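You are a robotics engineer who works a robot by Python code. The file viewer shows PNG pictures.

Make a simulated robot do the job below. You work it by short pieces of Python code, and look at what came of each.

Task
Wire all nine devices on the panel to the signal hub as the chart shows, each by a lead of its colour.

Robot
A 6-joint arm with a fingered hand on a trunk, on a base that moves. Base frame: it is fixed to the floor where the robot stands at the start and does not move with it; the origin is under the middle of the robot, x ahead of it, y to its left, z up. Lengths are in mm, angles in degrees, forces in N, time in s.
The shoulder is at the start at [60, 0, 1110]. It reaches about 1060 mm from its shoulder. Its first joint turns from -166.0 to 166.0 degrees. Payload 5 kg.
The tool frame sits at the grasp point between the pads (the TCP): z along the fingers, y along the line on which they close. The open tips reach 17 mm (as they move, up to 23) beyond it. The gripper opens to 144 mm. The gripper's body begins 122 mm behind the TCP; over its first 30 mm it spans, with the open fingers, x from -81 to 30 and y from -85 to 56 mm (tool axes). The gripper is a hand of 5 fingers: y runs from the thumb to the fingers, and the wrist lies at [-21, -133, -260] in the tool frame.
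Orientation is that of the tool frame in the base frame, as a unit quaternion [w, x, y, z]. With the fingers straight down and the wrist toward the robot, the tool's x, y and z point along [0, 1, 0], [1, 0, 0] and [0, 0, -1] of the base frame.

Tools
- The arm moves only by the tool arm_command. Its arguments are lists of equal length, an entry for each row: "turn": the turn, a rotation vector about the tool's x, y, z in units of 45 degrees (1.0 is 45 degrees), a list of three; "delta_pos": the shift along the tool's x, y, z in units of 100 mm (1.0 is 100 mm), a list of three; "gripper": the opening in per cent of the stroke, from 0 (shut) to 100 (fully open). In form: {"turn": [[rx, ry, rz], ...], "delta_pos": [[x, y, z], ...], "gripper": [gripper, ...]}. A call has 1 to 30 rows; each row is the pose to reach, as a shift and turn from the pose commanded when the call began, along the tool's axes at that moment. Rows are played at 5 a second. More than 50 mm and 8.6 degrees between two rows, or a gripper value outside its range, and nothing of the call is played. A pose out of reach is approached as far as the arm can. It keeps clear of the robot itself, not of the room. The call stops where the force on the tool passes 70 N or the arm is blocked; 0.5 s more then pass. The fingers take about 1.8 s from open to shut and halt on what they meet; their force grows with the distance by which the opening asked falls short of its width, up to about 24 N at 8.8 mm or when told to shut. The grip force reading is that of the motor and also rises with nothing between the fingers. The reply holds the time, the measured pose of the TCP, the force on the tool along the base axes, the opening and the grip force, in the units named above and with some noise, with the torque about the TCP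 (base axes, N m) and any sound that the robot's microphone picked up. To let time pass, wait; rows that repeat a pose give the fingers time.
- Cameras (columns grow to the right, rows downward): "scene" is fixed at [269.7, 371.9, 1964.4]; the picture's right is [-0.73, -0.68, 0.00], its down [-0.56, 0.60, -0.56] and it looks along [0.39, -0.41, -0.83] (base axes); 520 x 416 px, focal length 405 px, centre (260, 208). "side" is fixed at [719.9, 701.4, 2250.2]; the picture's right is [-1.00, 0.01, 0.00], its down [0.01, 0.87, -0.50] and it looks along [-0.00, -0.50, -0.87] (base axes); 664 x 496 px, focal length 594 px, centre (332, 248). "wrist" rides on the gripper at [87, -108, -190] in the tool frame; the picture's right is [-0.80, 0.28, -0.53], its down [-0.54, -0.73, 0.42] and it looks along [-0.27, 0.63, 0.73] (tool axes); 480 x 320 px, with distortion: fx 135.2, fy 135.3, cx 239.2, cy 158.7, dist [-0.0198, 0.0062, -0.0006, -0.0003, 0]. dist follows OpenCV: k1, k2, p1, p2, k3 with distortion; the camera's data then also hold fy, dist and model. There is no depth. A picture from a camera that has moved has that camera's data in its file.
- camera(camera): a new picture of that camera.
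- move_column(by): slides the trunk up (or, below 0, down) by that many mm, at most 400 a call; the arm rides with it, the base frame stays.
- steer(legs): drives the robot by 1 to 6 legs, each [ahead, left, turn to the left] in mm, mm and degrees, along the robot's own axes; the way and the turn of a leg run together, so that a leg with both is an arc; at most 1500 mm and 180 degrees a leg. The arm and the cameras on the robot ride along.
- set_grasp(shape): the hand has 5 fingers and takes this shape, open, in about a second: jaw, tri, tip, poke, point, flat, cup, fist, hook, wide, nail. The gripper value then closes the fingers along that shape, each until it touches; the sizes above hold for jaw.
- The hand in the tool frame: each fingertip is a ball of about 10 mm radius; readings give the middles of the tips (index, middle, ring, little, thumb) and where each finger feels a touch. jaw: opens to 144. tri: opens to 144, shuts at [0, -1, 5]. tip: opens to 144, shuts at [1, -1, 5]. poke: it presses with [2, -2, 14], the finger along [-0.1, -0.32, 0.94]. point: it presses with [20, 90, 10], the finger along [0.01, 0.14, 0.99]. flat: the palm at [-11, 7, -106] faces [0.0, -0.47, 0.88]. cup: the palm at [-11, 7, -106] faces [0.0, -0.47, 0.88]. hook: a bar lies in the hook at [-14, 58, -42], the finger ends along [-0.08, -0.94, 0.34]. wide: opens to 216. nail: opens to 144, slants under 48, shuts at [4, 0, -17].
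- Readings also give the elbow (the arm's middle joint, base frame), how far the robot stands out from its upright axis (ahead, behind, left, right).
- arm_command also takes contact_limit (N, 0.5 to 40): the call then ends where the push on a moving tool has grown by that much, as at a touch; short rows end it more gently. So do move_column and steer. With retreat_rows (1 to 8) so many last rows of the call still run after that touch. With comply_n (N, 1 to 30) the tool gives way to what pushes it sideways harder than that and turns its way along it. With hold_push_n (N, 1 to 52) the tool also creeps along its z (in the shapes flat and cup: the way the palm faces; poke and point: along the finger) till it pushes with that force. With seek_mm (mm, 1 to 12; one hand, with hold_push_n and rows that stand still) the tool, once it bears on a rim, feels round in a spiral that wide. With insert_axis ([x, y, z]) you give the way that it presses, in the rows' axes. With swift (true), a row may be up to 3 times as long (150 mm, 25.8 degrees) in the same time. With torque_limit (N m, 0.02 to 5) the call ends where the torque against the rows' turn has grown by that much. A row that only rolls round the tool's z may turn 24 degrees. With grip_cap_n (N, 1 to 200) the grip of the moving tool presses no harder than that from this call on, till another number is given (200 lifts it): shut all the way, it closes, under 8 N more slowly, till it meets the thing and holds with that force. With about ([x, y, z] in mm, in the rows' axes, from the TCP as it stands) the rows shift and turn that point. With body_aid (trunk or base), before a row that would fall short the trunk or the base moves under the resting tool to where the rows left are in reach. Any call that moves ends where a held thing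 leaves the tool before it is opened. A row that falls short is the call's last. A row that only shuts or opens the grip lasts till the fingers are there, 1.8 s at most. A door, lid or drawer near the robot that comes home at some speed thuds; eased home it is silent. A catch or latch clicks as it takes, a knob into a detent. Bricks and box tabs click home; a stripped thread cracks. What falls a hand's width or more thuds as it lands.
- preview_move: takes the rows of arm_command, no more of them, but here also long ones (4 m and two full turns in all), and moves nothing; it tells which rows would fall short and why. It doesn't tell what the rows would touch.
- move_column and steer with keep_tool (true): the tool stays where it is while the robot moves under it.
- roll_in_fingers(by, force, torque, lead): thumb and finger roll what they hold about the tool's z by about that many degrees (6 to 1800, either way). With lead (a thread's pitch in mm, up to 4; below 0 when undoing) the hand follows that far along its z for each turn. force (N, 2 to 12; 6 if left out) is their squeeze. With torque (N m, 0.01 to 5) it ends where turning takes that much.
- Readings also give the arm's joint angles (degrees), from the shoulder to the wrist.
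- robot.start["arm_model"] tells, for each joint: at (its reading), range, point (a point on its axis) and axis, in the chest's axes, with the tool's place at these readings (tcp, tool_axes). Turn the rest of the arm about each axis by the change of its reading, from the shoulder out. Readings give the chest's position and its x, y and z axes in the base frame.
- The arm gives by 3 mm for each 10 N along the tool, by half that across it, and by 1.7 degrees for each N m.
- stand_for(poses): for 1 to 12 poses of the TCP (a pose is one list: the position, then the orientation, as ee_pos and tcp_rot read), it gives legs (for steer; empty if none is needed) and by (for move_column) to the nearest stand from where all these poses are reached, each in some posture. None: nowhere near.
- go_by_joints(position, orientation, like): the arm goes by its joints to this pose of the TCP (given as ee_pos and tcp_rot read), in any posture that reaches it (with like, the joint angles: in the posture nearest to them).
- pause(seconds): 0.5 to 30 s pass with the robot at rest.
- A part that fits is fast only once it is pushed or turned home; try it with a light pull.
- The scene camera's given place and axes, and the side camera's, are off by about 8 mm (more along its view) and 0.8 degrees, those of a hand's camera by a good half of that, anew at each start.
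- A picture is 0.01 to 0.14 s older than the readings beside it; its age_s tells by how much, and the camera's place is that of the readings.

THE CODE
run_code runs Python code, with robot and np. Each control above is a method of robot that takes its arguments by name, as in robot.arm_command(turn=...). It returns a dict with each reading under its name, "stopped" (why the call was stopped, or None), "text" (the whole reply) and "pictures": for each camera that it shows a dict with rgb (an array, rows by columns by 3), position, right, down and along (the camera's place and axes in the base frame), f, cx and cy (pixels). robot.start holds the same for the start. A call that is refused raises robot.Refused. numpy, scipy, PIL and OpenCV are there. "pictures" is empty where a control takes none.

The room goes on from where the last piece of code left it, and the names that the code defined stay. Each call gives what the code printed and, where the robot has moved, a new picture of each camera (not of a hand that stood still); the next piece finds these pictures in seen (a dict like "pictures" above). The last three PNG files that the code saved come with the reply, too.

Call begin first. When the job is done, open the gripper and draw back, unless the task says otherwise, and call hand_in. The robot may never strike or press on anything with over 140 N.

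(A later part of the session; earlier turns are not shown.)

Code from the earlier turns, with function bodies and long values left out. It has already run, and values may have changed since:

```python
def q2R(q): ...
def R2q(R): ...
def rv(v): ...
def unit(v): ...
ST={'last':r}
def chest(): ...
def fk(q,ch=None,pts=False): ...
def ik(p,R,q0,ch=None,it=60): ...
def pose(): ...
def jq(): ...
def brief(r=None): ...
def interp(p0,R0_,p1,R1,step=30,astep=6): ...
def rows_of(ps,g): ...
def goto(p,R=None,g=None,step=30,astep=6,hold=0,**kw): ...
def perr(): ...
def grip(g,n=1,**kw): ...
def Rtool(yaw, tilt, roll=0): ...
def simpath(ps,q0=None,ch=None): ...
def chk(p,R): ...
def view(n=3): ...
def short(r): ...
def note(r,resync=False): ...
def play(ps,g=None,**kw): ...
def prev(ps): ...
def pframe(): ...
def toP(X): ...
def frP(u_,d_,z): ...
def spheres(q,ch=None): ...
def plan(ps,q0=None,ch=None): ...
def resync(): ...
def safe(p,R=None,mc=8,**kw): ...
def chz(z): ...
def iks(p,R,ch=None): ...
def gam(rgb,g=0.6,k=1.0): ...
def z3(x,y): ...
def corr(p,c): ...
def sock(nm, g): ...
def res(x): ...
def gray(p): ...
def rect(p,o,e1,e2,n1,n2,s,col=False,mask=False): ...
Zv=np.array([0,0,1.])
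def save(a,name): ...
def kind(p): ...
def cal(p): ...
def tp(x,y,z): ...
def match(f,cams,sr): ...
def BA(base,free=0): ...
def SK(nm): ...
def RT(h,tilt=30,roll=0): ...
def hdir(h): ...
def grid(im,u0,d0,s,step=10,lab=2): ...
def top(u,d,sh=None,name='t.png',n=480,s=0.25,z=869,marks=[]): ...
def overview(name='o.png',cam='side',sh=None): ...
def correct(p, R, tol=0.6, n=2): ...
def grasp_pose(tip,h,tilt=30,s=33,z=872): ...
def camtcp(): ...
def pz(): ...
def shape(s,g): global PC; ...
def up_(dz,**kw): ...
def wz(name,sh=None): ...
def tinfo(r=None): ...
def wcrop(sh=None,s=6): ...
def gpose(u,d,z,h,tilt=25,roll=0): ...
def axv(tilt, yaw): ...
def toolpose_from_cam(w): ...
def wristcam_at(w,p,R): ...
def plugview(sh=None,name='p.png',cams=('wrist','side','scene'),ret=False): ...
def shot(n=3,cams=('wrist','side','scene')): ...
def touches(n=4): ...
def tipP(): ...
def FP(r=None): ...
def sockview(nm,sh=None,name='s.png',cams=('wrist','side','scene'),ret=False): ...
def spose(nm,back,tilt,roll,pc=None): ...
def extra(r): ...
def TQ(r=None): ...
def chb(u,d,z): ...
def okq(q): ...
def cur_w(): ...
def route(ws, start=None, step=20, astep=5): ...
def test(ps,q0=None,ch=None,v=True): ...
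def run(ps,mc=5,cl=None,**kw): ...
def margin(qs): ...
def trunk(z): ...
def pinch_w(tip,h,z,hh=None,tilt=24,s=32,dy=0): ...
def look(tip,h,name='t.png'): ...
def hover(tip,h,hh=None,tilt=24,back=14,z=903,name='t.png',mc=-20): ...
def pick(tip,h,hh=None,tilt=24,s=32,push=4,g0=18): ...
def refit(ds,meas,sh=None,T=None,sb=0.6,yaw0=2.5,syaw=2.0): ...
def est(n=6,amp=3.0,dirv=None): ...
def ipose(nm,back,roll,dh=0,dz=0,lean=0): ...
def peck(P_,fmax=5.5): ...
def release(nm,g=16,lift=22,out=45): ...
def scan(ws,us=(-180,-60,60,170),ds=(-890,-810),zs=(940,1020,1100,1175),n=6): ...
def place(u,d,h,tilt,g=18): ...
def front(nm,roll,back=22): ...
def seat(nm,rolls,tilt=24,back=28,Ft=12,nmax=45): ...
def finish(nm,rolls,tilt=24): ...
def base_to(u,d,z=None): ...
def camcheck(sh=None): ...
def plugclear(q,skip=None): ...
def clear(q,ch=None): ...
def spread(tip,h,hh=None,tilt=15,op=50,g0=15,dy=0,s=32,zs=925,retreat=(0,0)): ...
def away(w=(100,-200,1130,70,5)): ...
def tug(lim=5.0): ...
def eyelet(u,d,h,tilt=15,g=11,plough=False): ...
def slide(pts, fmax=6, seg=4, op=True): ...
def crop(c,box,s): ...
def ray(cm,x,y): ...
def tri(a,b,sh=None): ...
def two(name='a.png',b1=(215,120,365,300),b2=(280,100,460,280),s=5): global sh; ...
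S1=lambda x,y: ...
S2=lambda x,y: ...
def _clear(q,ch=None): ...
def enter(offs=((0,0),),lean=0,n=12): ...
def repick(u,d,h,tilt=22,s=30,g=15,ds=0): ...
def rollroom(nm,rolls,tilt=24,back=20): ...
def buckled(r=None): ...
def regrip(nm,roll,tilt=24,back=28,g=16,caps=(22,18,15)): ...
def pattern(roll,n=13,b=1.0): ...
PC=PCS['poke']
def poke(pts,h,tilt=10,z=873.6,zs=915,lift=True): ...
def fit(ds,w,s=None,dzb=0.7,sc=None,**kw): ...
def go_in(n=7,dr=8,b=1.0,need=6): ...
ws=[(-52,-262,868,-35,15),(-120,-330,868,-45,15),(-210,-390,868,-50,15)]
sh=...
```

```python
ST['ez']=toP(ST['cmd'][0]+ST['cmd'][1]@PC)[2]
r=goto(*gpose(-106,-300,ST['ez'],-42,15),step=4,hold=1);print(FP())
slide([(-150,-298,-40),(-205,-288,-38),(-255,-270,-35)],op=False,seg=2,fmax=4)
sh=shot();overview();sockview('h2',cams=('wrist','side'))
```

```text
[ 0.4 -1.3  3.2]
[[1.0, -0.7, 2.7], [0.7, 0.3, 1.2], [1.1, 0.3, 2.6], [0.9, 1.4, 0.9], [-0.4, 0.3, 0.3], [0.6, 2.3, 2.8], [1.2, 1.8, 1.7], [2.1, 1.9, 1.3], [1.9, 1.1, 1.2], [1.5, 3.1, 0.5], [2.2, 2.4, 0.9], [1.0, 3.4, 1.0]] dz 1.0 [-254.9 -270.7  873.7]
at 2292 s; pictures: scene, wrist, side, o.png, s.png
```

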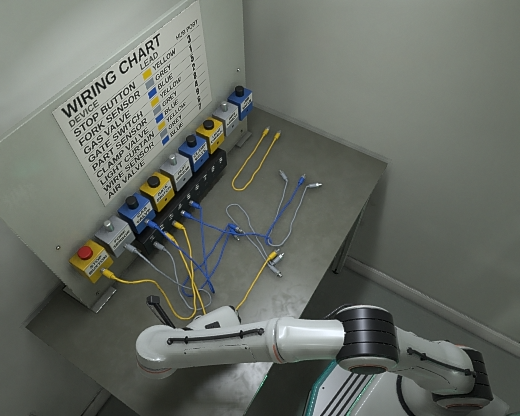

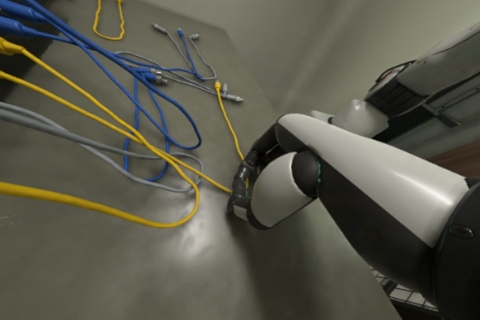

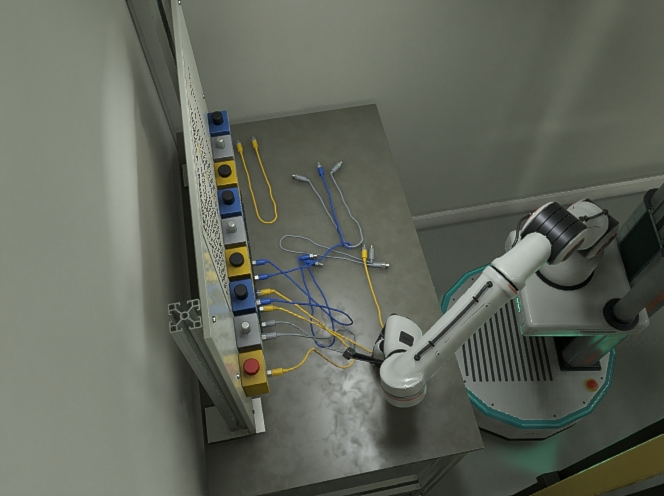

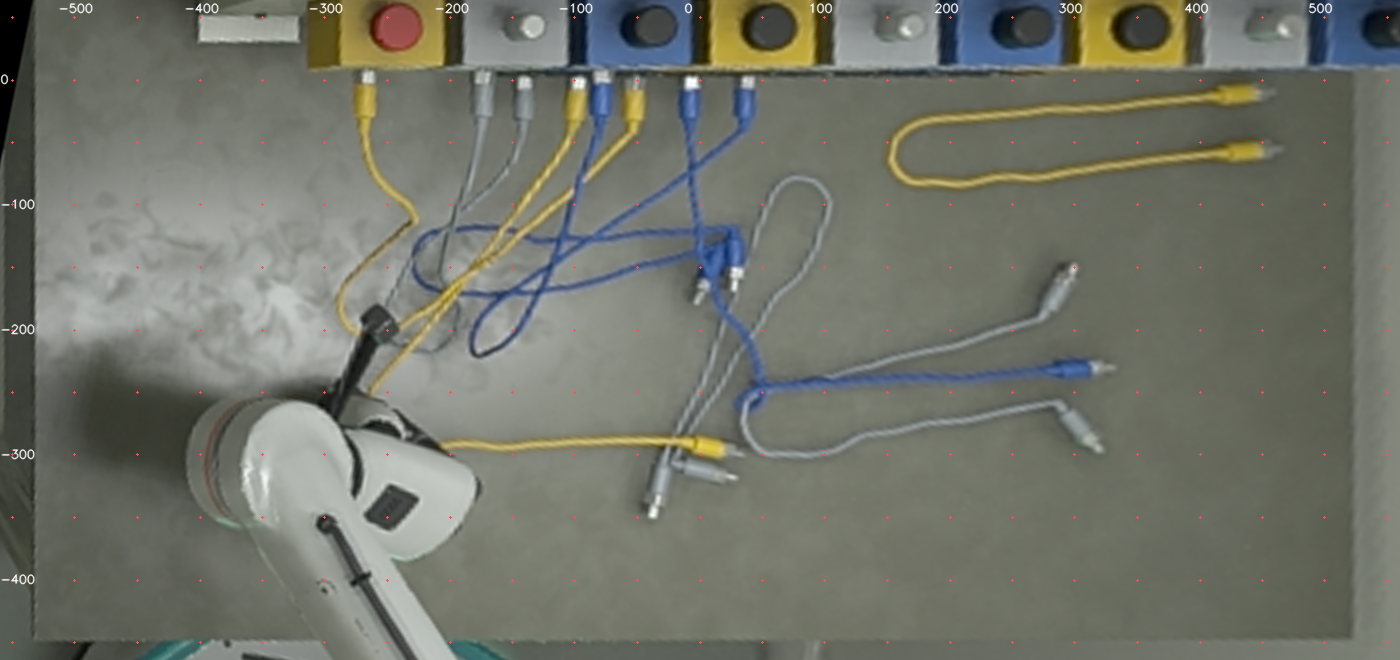

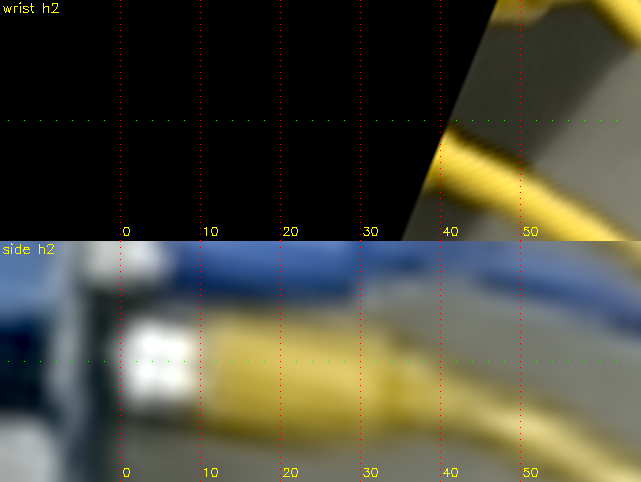

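```python
slide([(-295,-235,-32),(-335,-190,-28)],op=False,seg=2,fmax=4)
sh=shot();overview()
```

```text
[[2.2, 1.4, 1.8], [1.2, 1.4, 1.0], [1.9, 0.7, 2.4], [0.7, 0.1, 2.6], [1.7, 0.1, 2.8], [1.1, 1.3, 0.9], [2.4, 0.3, 0.1], [1.8, 1.7, 2.9], [0.6, -0.3, 0.6]] dz 1.4000000000000004 [-334.7 -190.   873.6]
at 2300 s; pictures: scene, wrist, side, o.png
```

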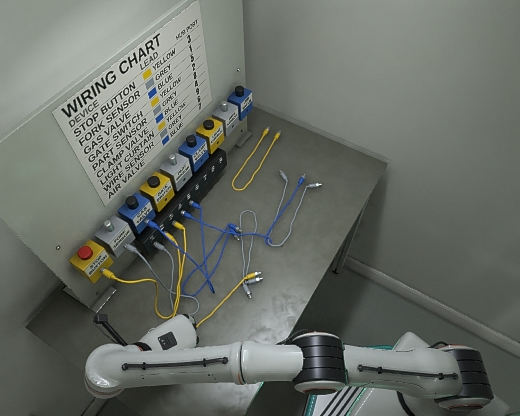

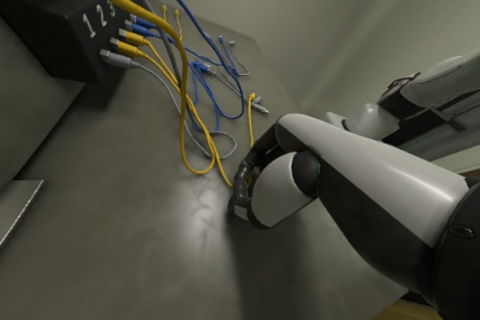

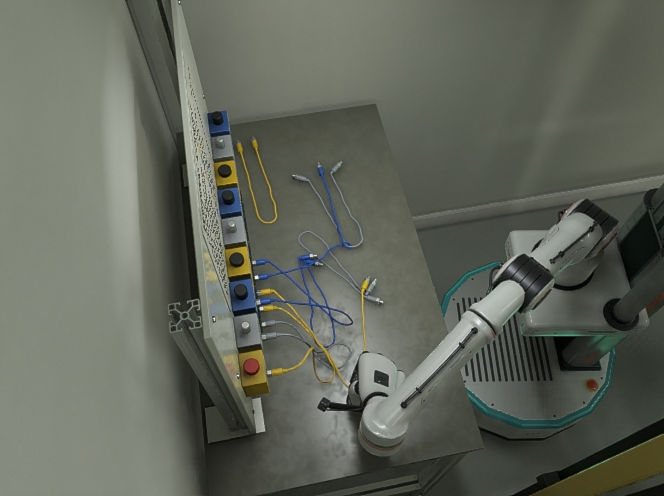

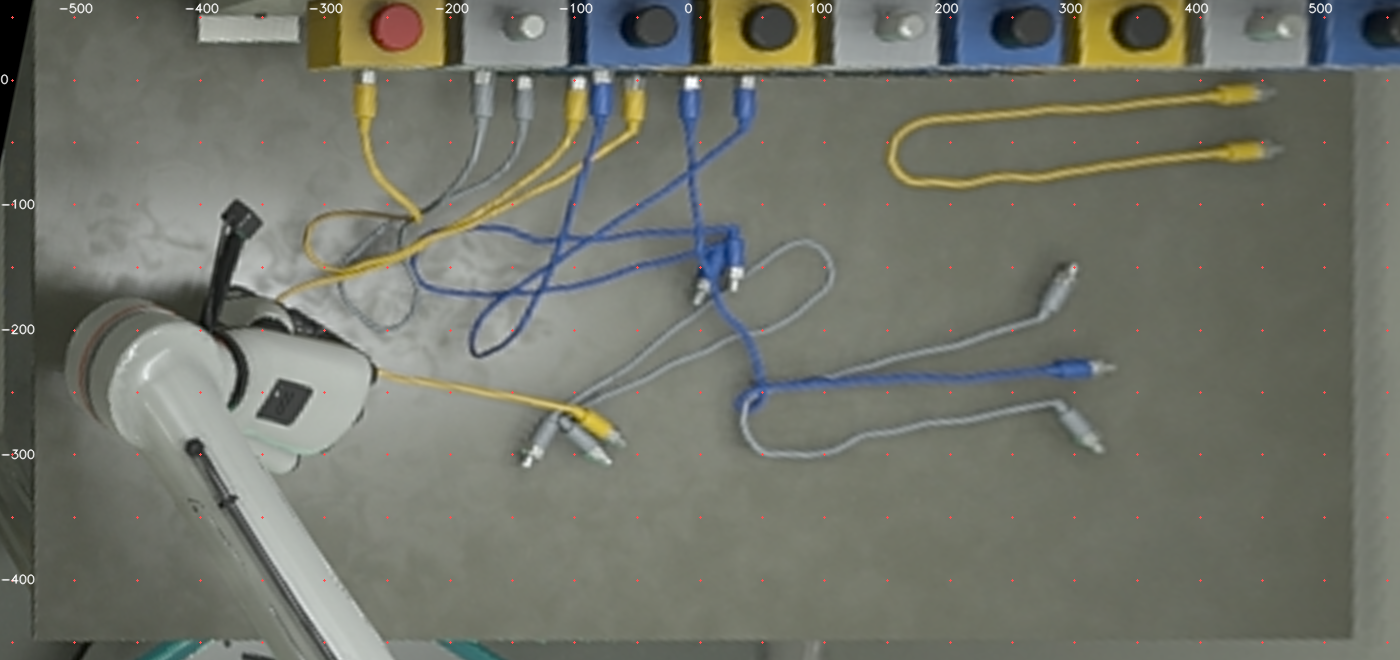

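```python
r=goto(*gpose(-322,-186,ST['ez']+1.4,-28,15),step=4);up_(45,step=8);print(FP())
safe(*gpose(-300,-300,1000,-15,15),step=20)
for hh in (77,-103):
    for tl in (0,15):
        print(hh,tl);scan([(-185,-248,910,hh,tl),(-185,-248,872,hh,tl),(-115,-262,872,hh,tl)],us=(-108,60),ds=(-884,),zs=(960,1035,1110,1175),n=3)
est(3);sh=shot(4);sh['wrist']=wristcam_at(sh['wrist'],*sh['cmd']);top(-130,-270,n=600,s=0.35)
```

```text
[ 0.1 -0.2 -1.1]
77 0
(23, 60, -884, 960, [-41.0, 14.0, 101.0, -51.0, 50.0, 54.0], [-35.0, 10.0, 112.0, -51.0, 39.0, 57.0])
(19, 60, -884, 1175, [-41.0, 33.0, 108.0, 119.0, -30.0, -68.0], [-35.0, 33.0, 116.0, 95.0, -25.0, -51.0])
(19, 60, -884, 1175, [-41.0, 33.0, 108.0, -77.0, 30.0, 97.0], [-35.0, 33.0, 116.0, -98.0, 25.0, 117.0])
77 15
(15, 60, -884, 960, [-36.0, 9.0, 110.0, -36.0, 30.0, 57.0], [-28.0, 6.0, 119.0, -31.0, 20.0, 53.0])
(11, -108, -884, 960, [-15.0, 3.0, 118.0, -3.0, 23.0, 14.0], [-5.0, 4.0, 123.0, 21.0, 19.0, -14.0])
(7, 60, -884, 1175, [-36.0, 31.0, 116.0, 73.0, -15.0, -26.0], [-28.0, 32.0, 122.0, 33.0, -18.0, 9.0])
-103 0
(26, -108, -884, 1175, [-17.0, 63.0, 54.0, -126.0, -122.0, 60.0], [-11.0, 63.0, 60.0, -134.0, -115.0, 50.0])
(24, -108, -884, 1110, [-17.0, 58.0, 53.0, -120.0, -131.0, 66.0], [-11.0, 57.0, 61.0, -130.0, -122.0, 54.0])
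(13, 60, -884, 1175, [-30.0, 74.0, 33.0, -112.0, -132.0, 81.0], [-25.0, 67.0, 51.0, -124.0, -117.0, 63.0])
-103 15
(19, -108, -884, 1175, [-22.0, 70.0, 42.0, -125.0, -136.0, 80.0], [-16.0, 68.0, 53.0, -137.0, -123.0, 67.0])
(9, -108, -884, 1110, [-22.0, 65.0, 43.0, -55.0, 146.0, 151.0], [-16.0, 61.0, 54.0, -47.0, 130.0, 157.0])
(9, -108, -884, 1110, [-22.0, 65.0, 42.0, -118.0, -146.0, 88.0], [-16.0, 62.0, 54.0, -133.0, -130.0, 71.0])
at 2308 s; pictures: scene, wrist, side, t.png
```

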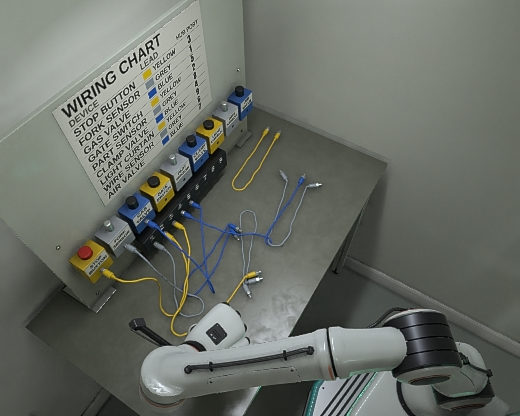

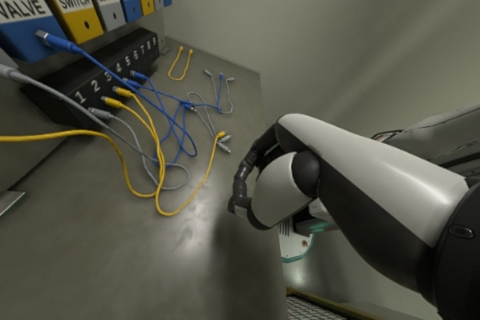

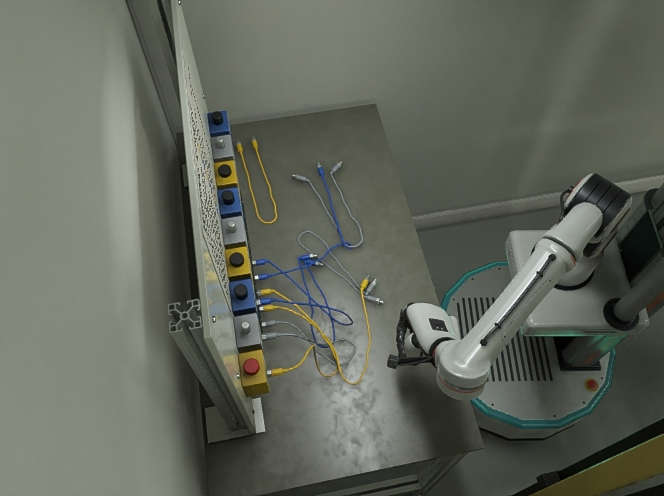

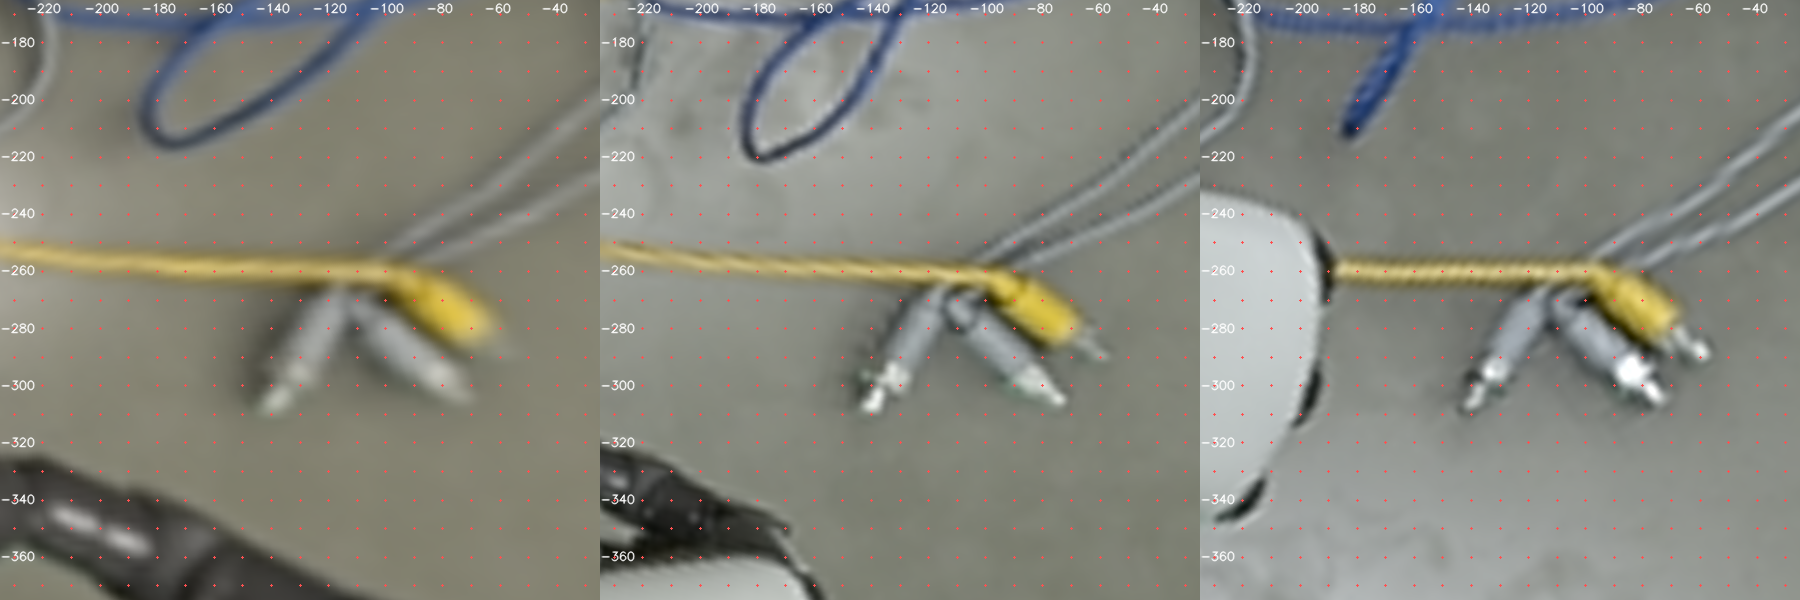

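```python
top(-320,-190,n=600,s=0.35)
```

```text
at 2308 s; pictures: t.png
```

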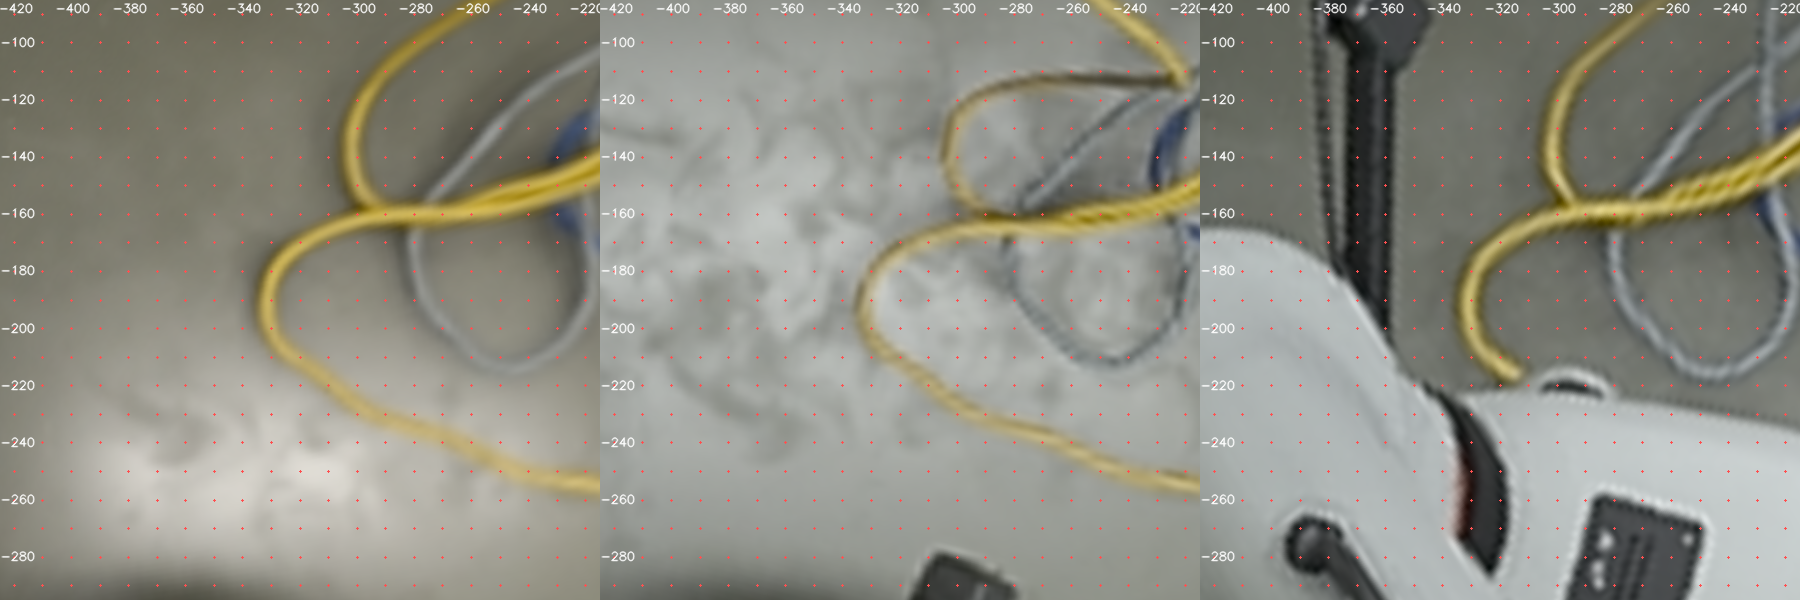

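```python
def pindrag(pts,tilt=4,F=3.0,fmax=6,lift=True):
    u,d,h=pts[0];shape('nail',0)
    safe(*gpose(u,d,895,h,tilt),step=12,hold=1,mc=-25);est(4);goto(*gpose(u,d,887,h,tilt))
    r=goto(*gpose(u,d,866,h,tilt),step=2,contact_limit=F);print('pin',pz(),r.get('touch'),FP())
    z=toP(ST['cmd'][0]+ST['cmd'][1]@PC)[2];ST['cmd']=pose();z=pz()[2]-0.5;L=[];dz=0
    ps=route([(a,b,z,c,tilt) for a,b,c in pts],step=5,astep=2.5)
    for i in range(0,len(ps),2):
        r=play([(p+Zv*dz,R) for p,R in ps[i:i+2]]);f=FP();L.append(np.round(f,1).tolist())
        if r['stopped'] or short(r) or np.hypot(f[0],f[1])>fmax: print('STOP',r['stopped'],f);break
        dz+=np.clip((f[2]-F)*0.15,-0.5,0.5)
    print(L,'dz %.1f'%dz,pz())
    if lift: up_(35,step=8)
safe(*gpose(-225,-254,930,-10,4),step=20)
pindrag([(-225,-254,-10),(-160,-260,-10)])
safe(*gpose(-130,-350,950,-20,10),step=15,hold=1);est(3)
sh=shot(4);sh['wrist']=wristcam_at(sh['wrist'],*sh['cmd']);top(-70,-270,n=600,s=0.35)
```

```text
pin [-223.5 -254.6  873.8] None [ 0.7 -0.1  1.5]
[[-1.0, -0.2, 2.9], [-2.4, 0.8, 3.9], [-0.6, -0.2, 1.4], [-0.3, 0.2, 2.8], [-2.4, 0.1, 3.6], [-1.5, -0.2, 2.3], [-2.4, -0.9, 3.6]] dz -0.1 [-161.8 -259.3  873.5]
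at 2328 s; pictures: scene, wrist, side, t.png
```

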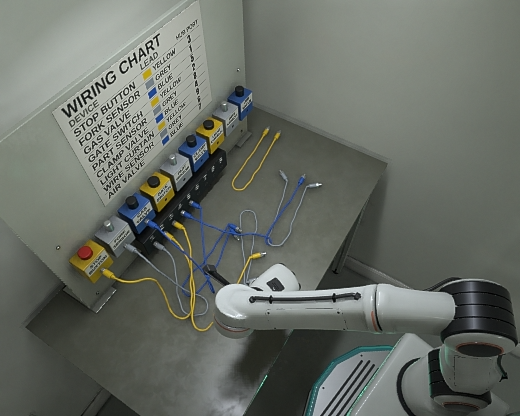

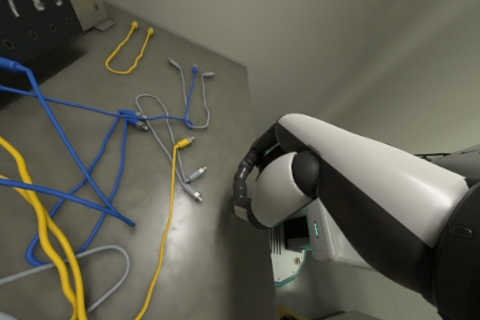

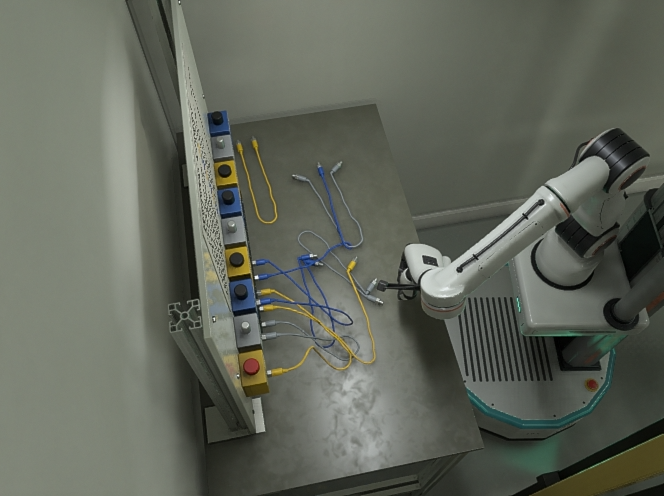

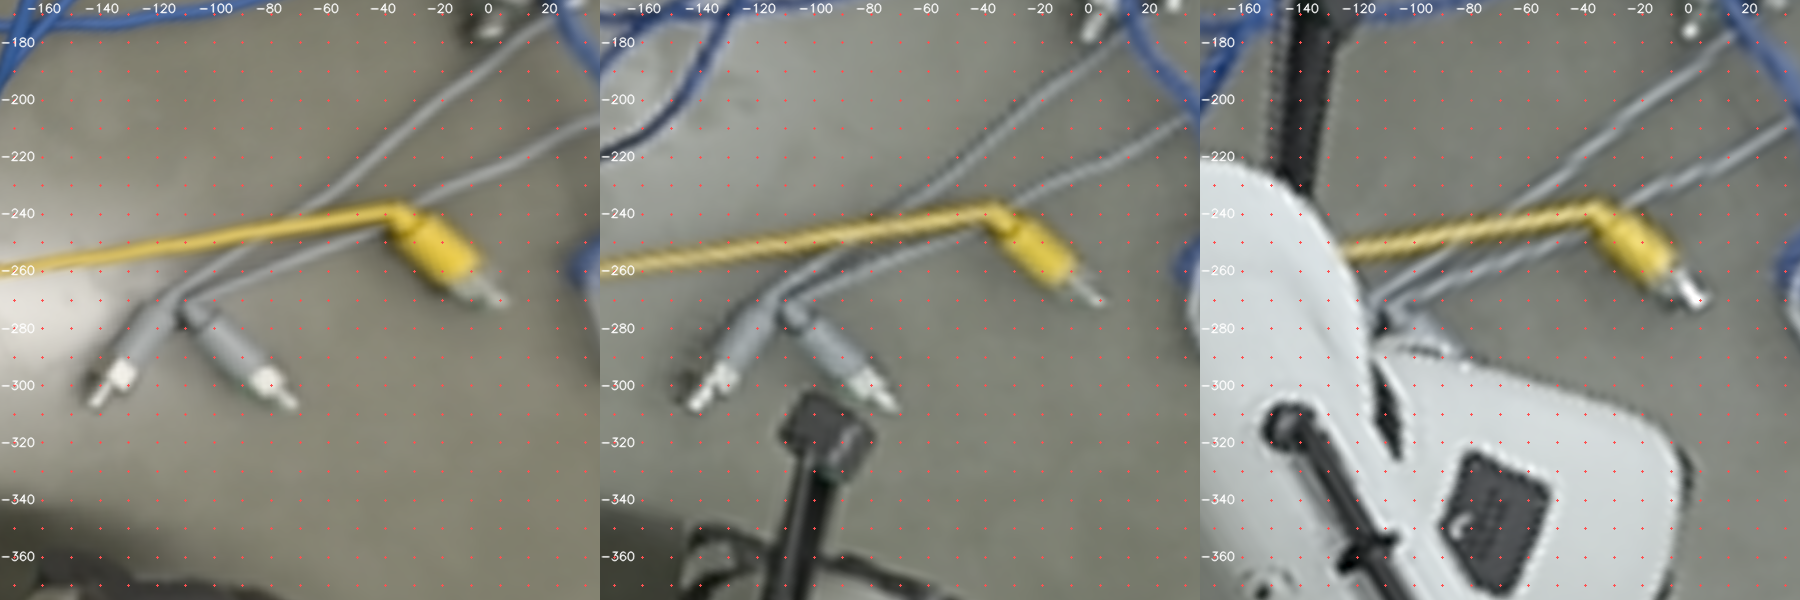

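```python
ok=poke([(12,-251),(4,-258),(-3,-264)],-5)
up_(20,step=10);shape('nail',18)
safe(*gpose(-25,-300,915,22,8),step=15,hold=1,mc=-20);est(3);look((-15,-287),-155)
```

```text
poke down [  12.2 -252.   871.8] [[-4.4, 6.2, 14.7], None, None, None, None]
(4, -258) [0.5 0.8 0.5] 
(-3, -264) [-0.3  0.2 -0.3]
at 2352 s; pictures: scene, wrist, side, t.png
```

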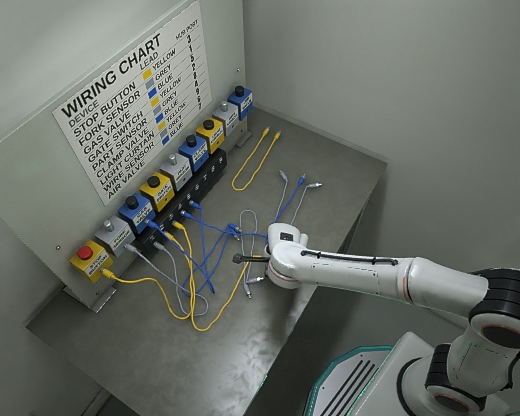

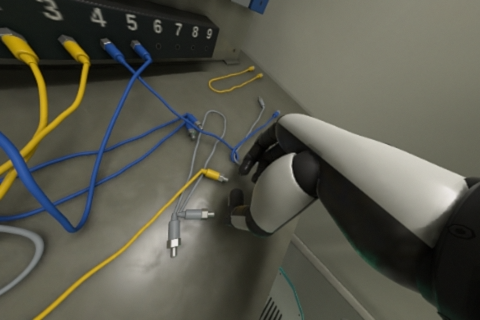

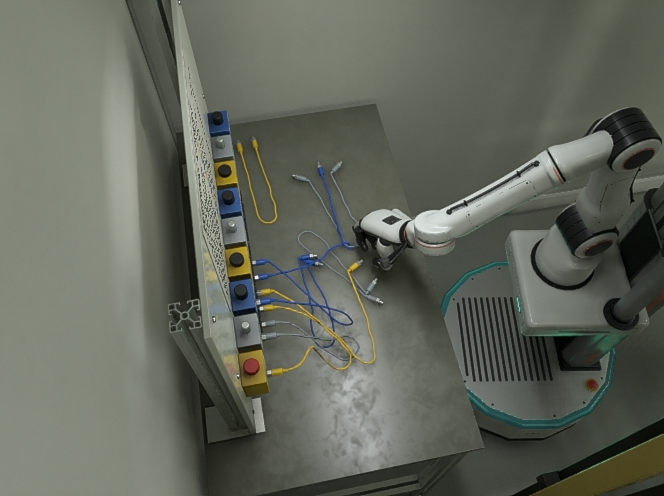

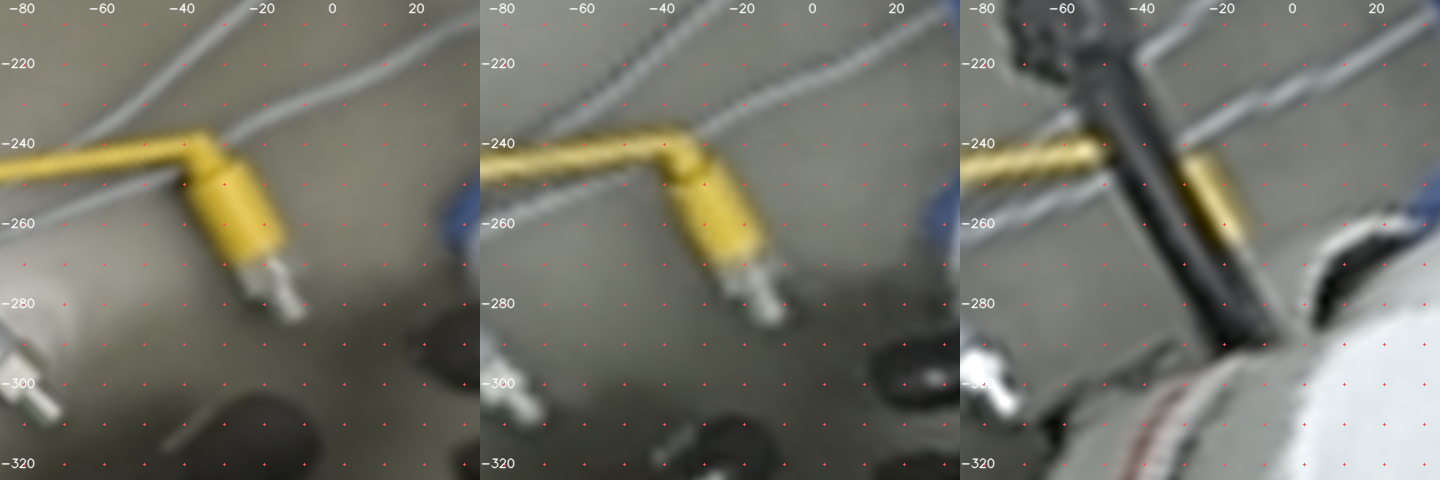

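```python
base_to(-150,-950,1000)
tip=(-11,-285);h=-150
ws=[pinch_w(tip,h,886,30,4,29),(-30,-275,960,35,4),(-35,-375,960,108,4),(-35,-378,868,108,4)]
qs,ok,c=test(route(ws,ST['cmd'],step=12,astep=4))
if ok and pick(tip,h,30,tilt=4,s=29):
    grip(0,2,grip_cap_n=16)
    run(route(ws[1:3]+[(-35,-378,890,108,4)],ST['cmd'],step=10,astep=3));est(4);tinfo()
    place(-35,-378,108,4)
    up_(25,step=10);est(2);look((-7,-369),-72);overview()
```

```text
base [-150.3 -953.7    0. ] 0.4  {}
err 0.0 step 11 {'table': 5, 'dev': 228, 'hub': 218, 'chart': 265, 'wall': 444, 'back': 368, 'plugs': 168, 'fence': 410} 
   min [ -9.   2. 102. -59.  30. -92.] max [ 15.  21. 120.  41.  52.  83.] end [ 15.  10. 120.  41.  41. -92.]
down [[9.0, 16.6, -5.1], None, None, None, None] [ -25.7 -258.3  870.9]
w 10.1 gf 7.0 tips [4.6, 12.7, -17.0] [3.4, -16.3, -18.5] touch [4.8, 6.3, -13.8] [1.6, -8.0, -13.8] [] F [-0.43, 0.31, 2.84] 
w 7.4 gf 24.1 tips [5.8, 13.5, -16.2] [3.4, -15.7, -18.0] touch [3.8, 5.7, -15.7] [3.2, -7.7, -15.7] [] F [-0.09, -0.19, -0.17] 
w 7.0 gf 15.8 tips [5.5, 12.9, -16.0] [2.4, -15.9, -17.2] touch [3.8, 5.7, -15.0] [3.0, -8.6, -15.7] [] F [1.3, -0.9, -0.1] 
placed [ -34.6 -377.4  870.5]
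at 2390 s; pictures: scene, wrist, side, t.png, o.png
```

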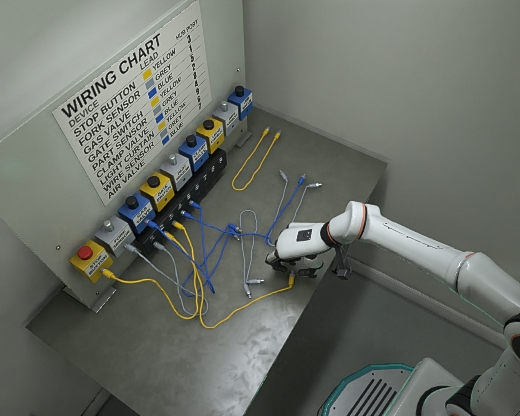

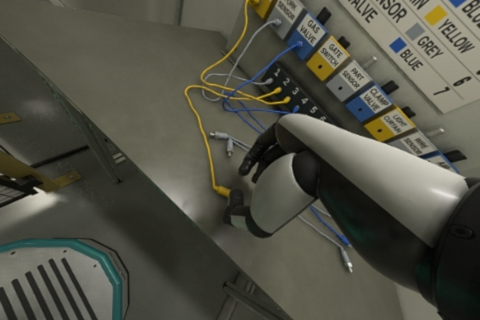

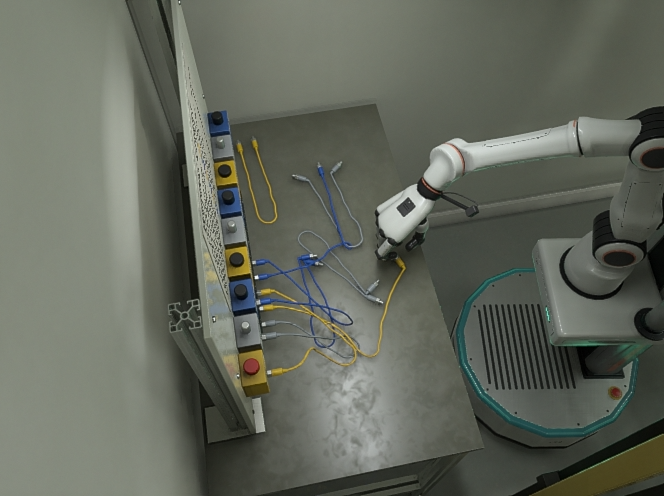

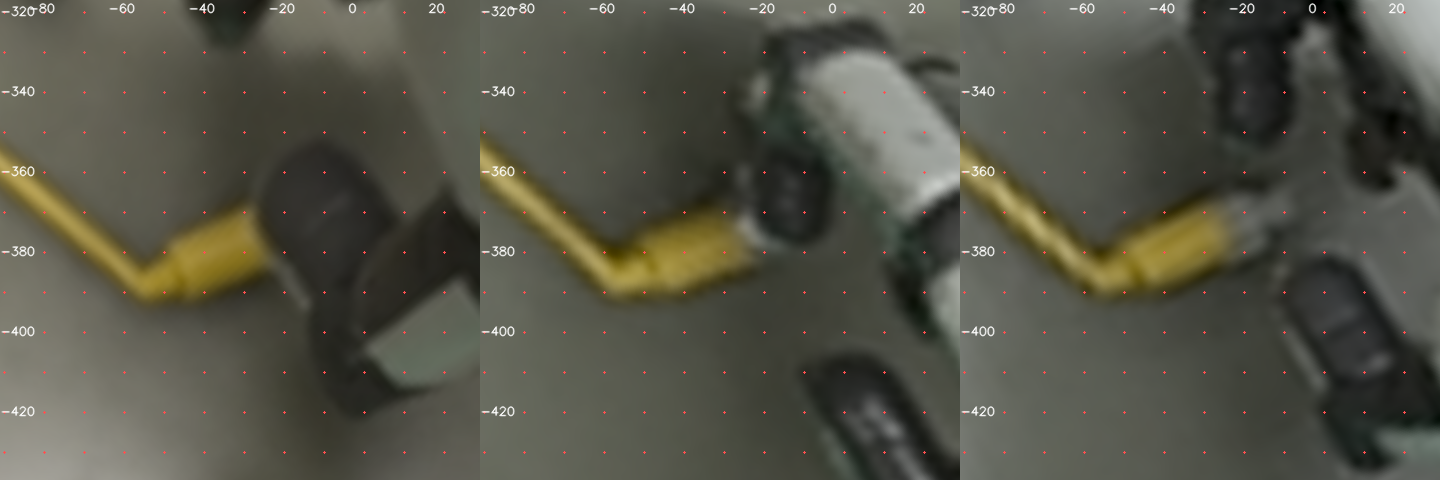

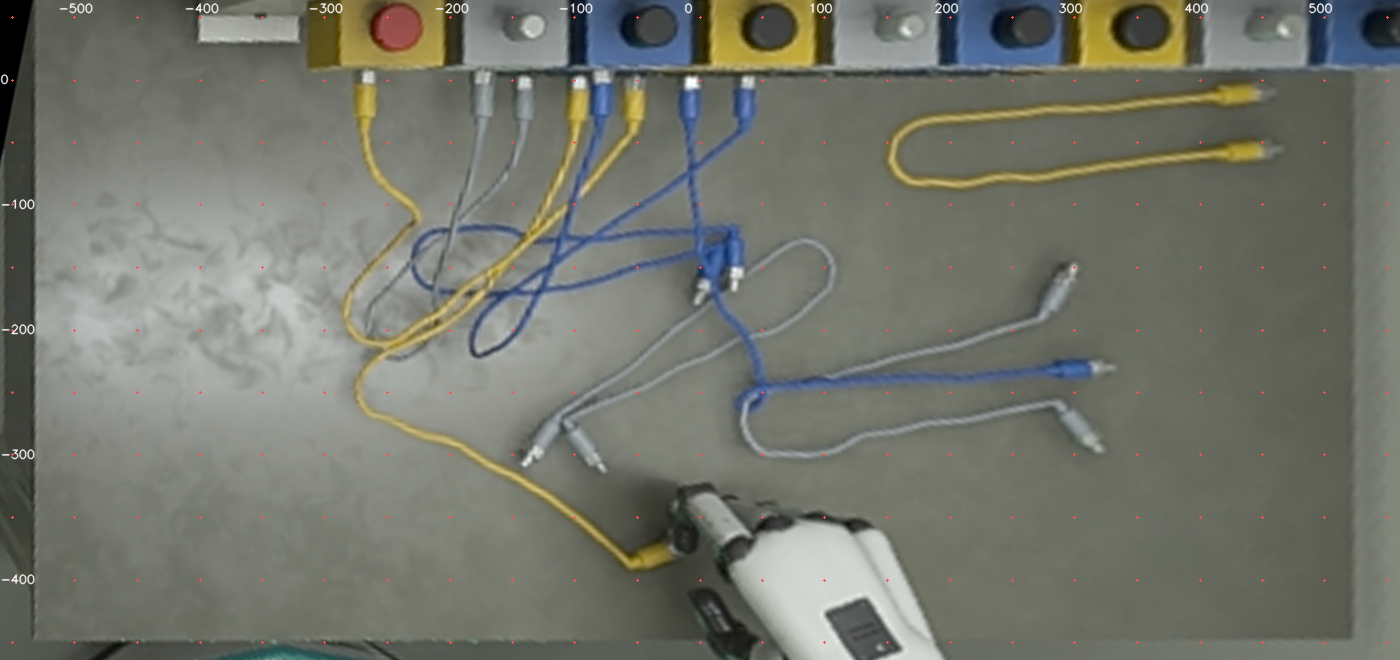

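```python
tip=(-8,-369);h=-68
w=pinch_w(tip,h,903,None,22,46,-6)
ps=route([(-35,-375,970,105,4),(-40,-340,980,20,8),(w[0],w[1],950,h,22),w],ST['cmd'],step=20,astep=5)
qs,ok,c=test(ps)
run(ps,mc=-20);est(3);look(tip,h)
```

```text
err 0.0 step 12 {'table': 39, 'dev': 245, 'hub': 277, 'chart': 291, 'wall': 446, 'back': 394, 'plugs': 206, 'fence': 370} 
   min [-18.  -4.  85. -70.  31. -81.] max [ 14.  31. 119.  29. 124. 139.] end [-17.  31.  88. -66. 116. 139.]
at 2402 s; pictures: scene, wrist, side, t.png
```

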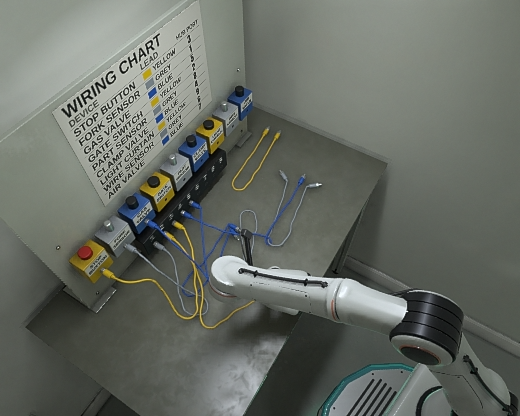

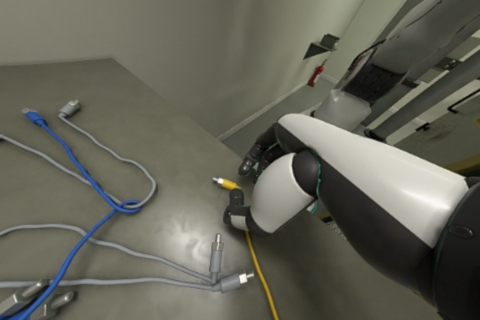

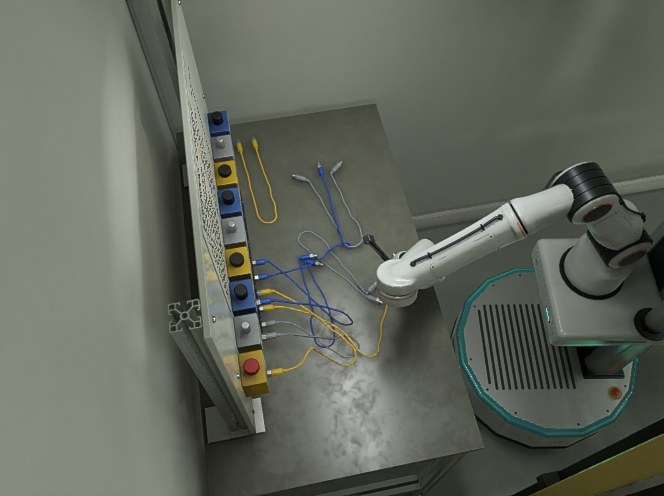

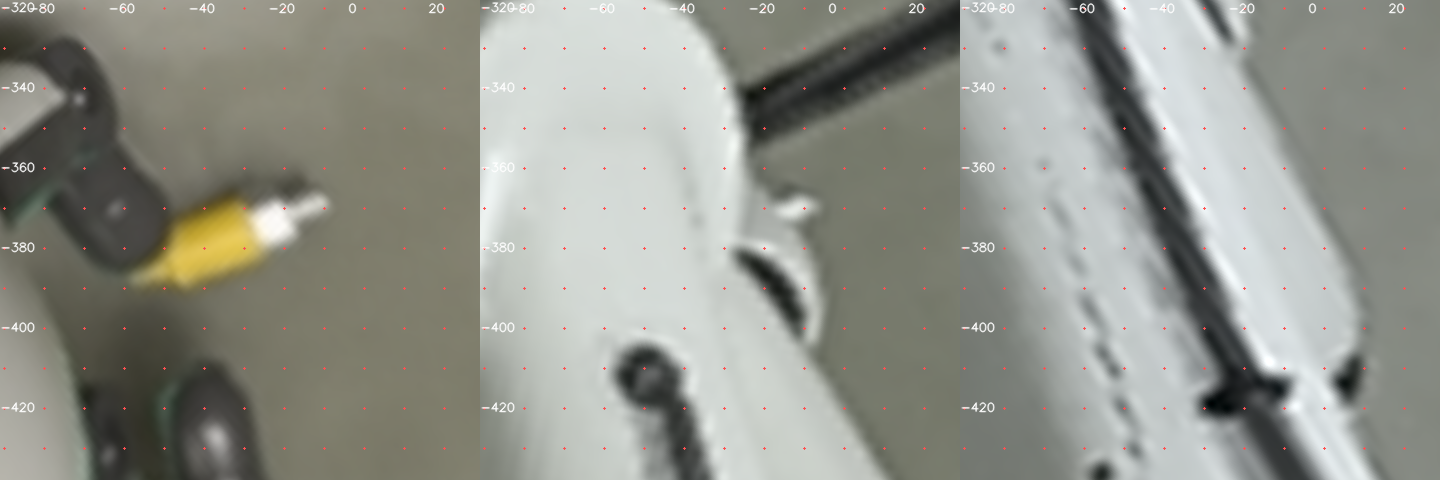

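```python
def pick2(tip,h,tilt=22,s=31,tries=2):
    if not pick(tip,h,None,tilt,s): return False
    w=pinch_w(tip,h,0,None,tilt,s)
    for i in range(tries):
        r=grip(0,3,grip_cap_n=18);tinfo()
        if r['gripper_force']>14 and not buckled(r): break
        if not repick(w[0],w[1],h,tilt,s=s,ds=0): return False
    else: r=grip(0,3,grip_cap_n=18);tinfo()
    return True
tip=(-9,-368.5);h=-69
ok=pick2(tip,h);print(ok)
if ok:
    run(route([(-38,-375,960,-65,22),(-60,-300,1030,-25,22,8)],ST['cmd'],step=12,astep=4))
    base_to(-110,-825,1160)
    run(route([(-80,-190,1060,0,22,22),(-82,-100,1050,0,22,25)],ST['cmd'],step=12,astep=4));front('d4',25)
```

```text
down [None, None, None, None, [-1.9, -15.2, -6.8]] [ -38.  -378.8  871.4]
w 10.0 gf 6.9 tips [5.4, 12.7, -15.8] [2.4, -16.5, -19.2] touch [4.4, 4.9, -13.8] [1.1, -11.4, -12.5] [] F [0.11, 0.72, 3.6] 
w 7.2 gf 11.0 tips [4.9, 12.8, -16.0] [3.9, -16.4, -18.5] touch [4.0, 6.5, -14.4] [4.2, -8.7, -15.6] [] F [-0.06, -0.09, -0.18] 
w 6.4 gf 8.1 tips [3.6, 12.8, -14.6] [3.9, -16.4, -18.5] touch [3.4, 6.1, -13.2] [4.0, -7.6, -14.9] [] F [-0.24, -0.17, -0.35] 
down [[3.9, 6.0, -13.9], None, None, None, [4.4, -8.1, -15.6]] [ -37.6 -379.9  872.9]
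down [ -37.1 -379.4  871.5]
w 10.4 gf 6.9 tips [5.4, 14.4, -16.1] [3.4, -17.7, -18.7] touch [2.4, 6.8, -14.5] [2.4, -10.8, -13.9] [] F [-0.6, -0.32, 2.4] 
w 7.6 gf 10.2 tips [4.7, 12.6, -15.8] [3.5, -16.0, -18.3] touch [3.8, 6.2, -15.0] [3.0, -8.3, -14.4] [] F [0.14, -0.14, -0.53] 
w 7.6 gf 8.4 tips [4.7, 12.6, -15.8] [3.5, -16.0, -18.3] touch [2.9, 5.4, -14.9] [3.1, -7.9, -14.8] [] F [-0.19, 0.23, -0.04] 
down [[3.8, 5.7, -15.1], None, None, None, [2.7, -7.7, -14.8]] [ -37.2 -379.2  871.4]
down [ -38.6 -379.7  871.9]
w 9.6 gf 7.2 tips [4.5, 12.4, -15.9] [3.4, -16.8, -18.6] touch [3.5, 6.3, -13.4] [2.3, -9.4, -12.9] [] F [0.62, 0.01, 2.59] 
w 7.0 gf 10.9 tips [3.5, 13.0, -15.9] [3.0, -16.3, -18.7] touch [2.4, 6.3, -14.5] [3.0, -7.1, -15.6] [] F [0.08, -0.05, -0.42] 
w 6.2 gf 8.8 tips [4.2, 12.8, -15.5] [3.0, -16.3, -18.7] touch [3.2, 6.0, -13.2] [2.6, -7.4, -15.0] [] F [0.21, 0.11, -0.34] 
True
base [-111.4 -826.1    0. ] 0.2  {}
touch [[3.3, 4.9, -14.1], [2.9, -8.1, -14.9]] w 6.4
t 2473.2 p [841.9, 68.8, 1031.0] F [-0.2, 0.3, -0.2] w 6.4 gf 7.7 q [-11.8, 32.2, 0.0, 82.0, -34.6, 61.6, 97.6]  {'mean force': [-0.41, 0.2, -0.33], 'touch': [[3.1, 4.9, -13.8], None, None, None, [2.0, -8.1, -14.7]]}
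at 2474 s; pictures: scene, wrist, side, p.png
```

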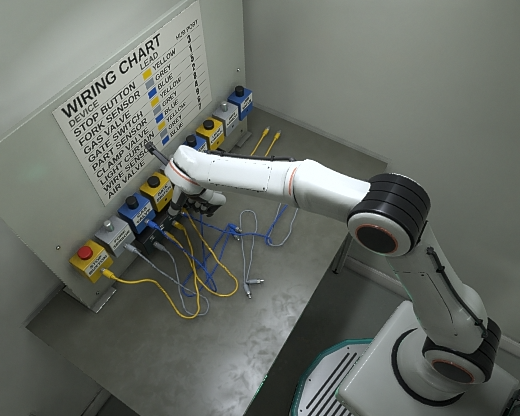

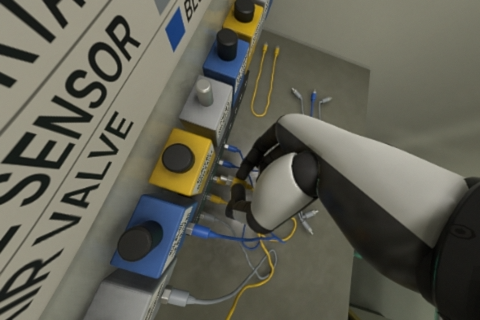

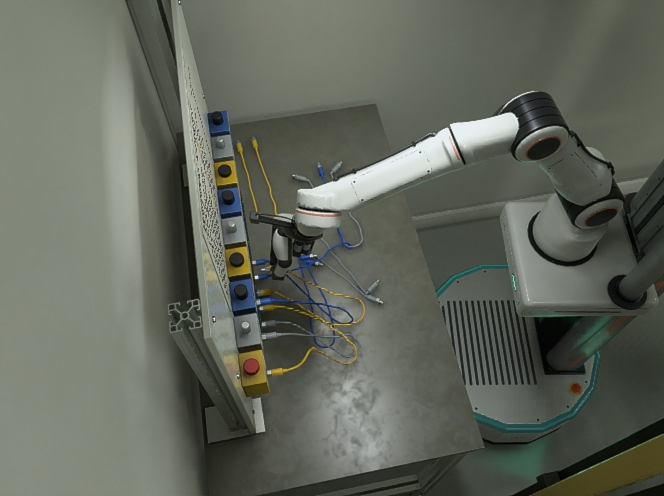

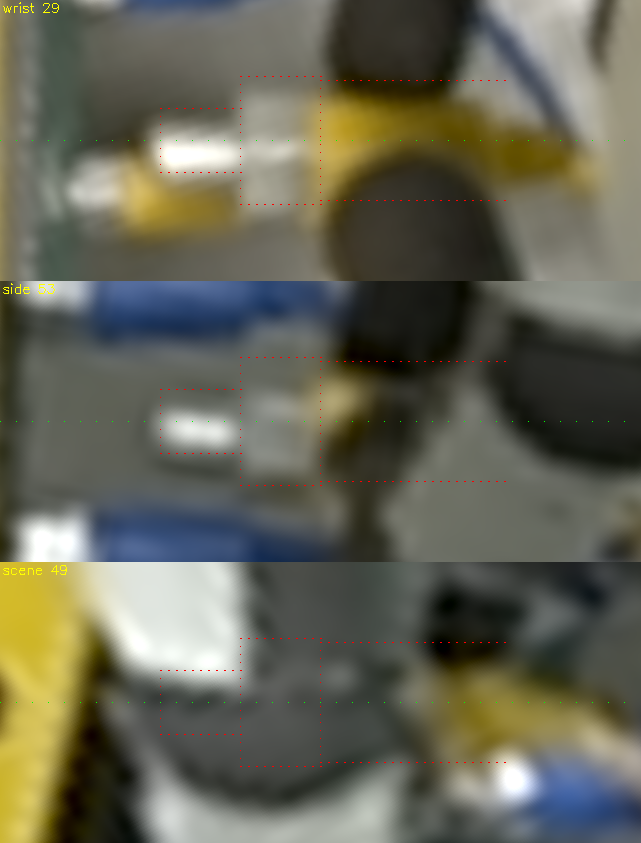

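```python
fit(-0.3,[(4,-1.3),(14,-1.5),(20,-1.7),(44,-1.9)],[(4,-1.1),(14,-1.3)],yaw0=2,syaw=2.5)
hit=go_in(n=4,b=0.5)
```

```text
dy,dz [-0.8  1. ] bias [-0.1  0.1] tip [30.9 -3.3 -2.1] tilt 20.7 yaw 2.5
roll 25.0 lean 0 room 14.6
est [ 0.6 -0.1 -0.6]
(-0.03, 0.5) k 6.6 span 4.8 [0.2 0.1 0.4 0.3 0.9 1.  2.4 3.3 2.5 4.1 4.4 3.1 5.5 7. ] [-2.1 -7.   0.4] 4.1
hit True [ -81.3    5.5 1046.9]
w 4.1 gf 18.0 tips [4.6, 11.8, -16.2] [2.7, -16.6, -18.5] touch [1.2, 5.0, -9.5] [2.9, -7.5, -10.4] [] F [-7.26, 0.71, 0.38]
at 2494 s; pictures: scene, wrist, side, s.png
```

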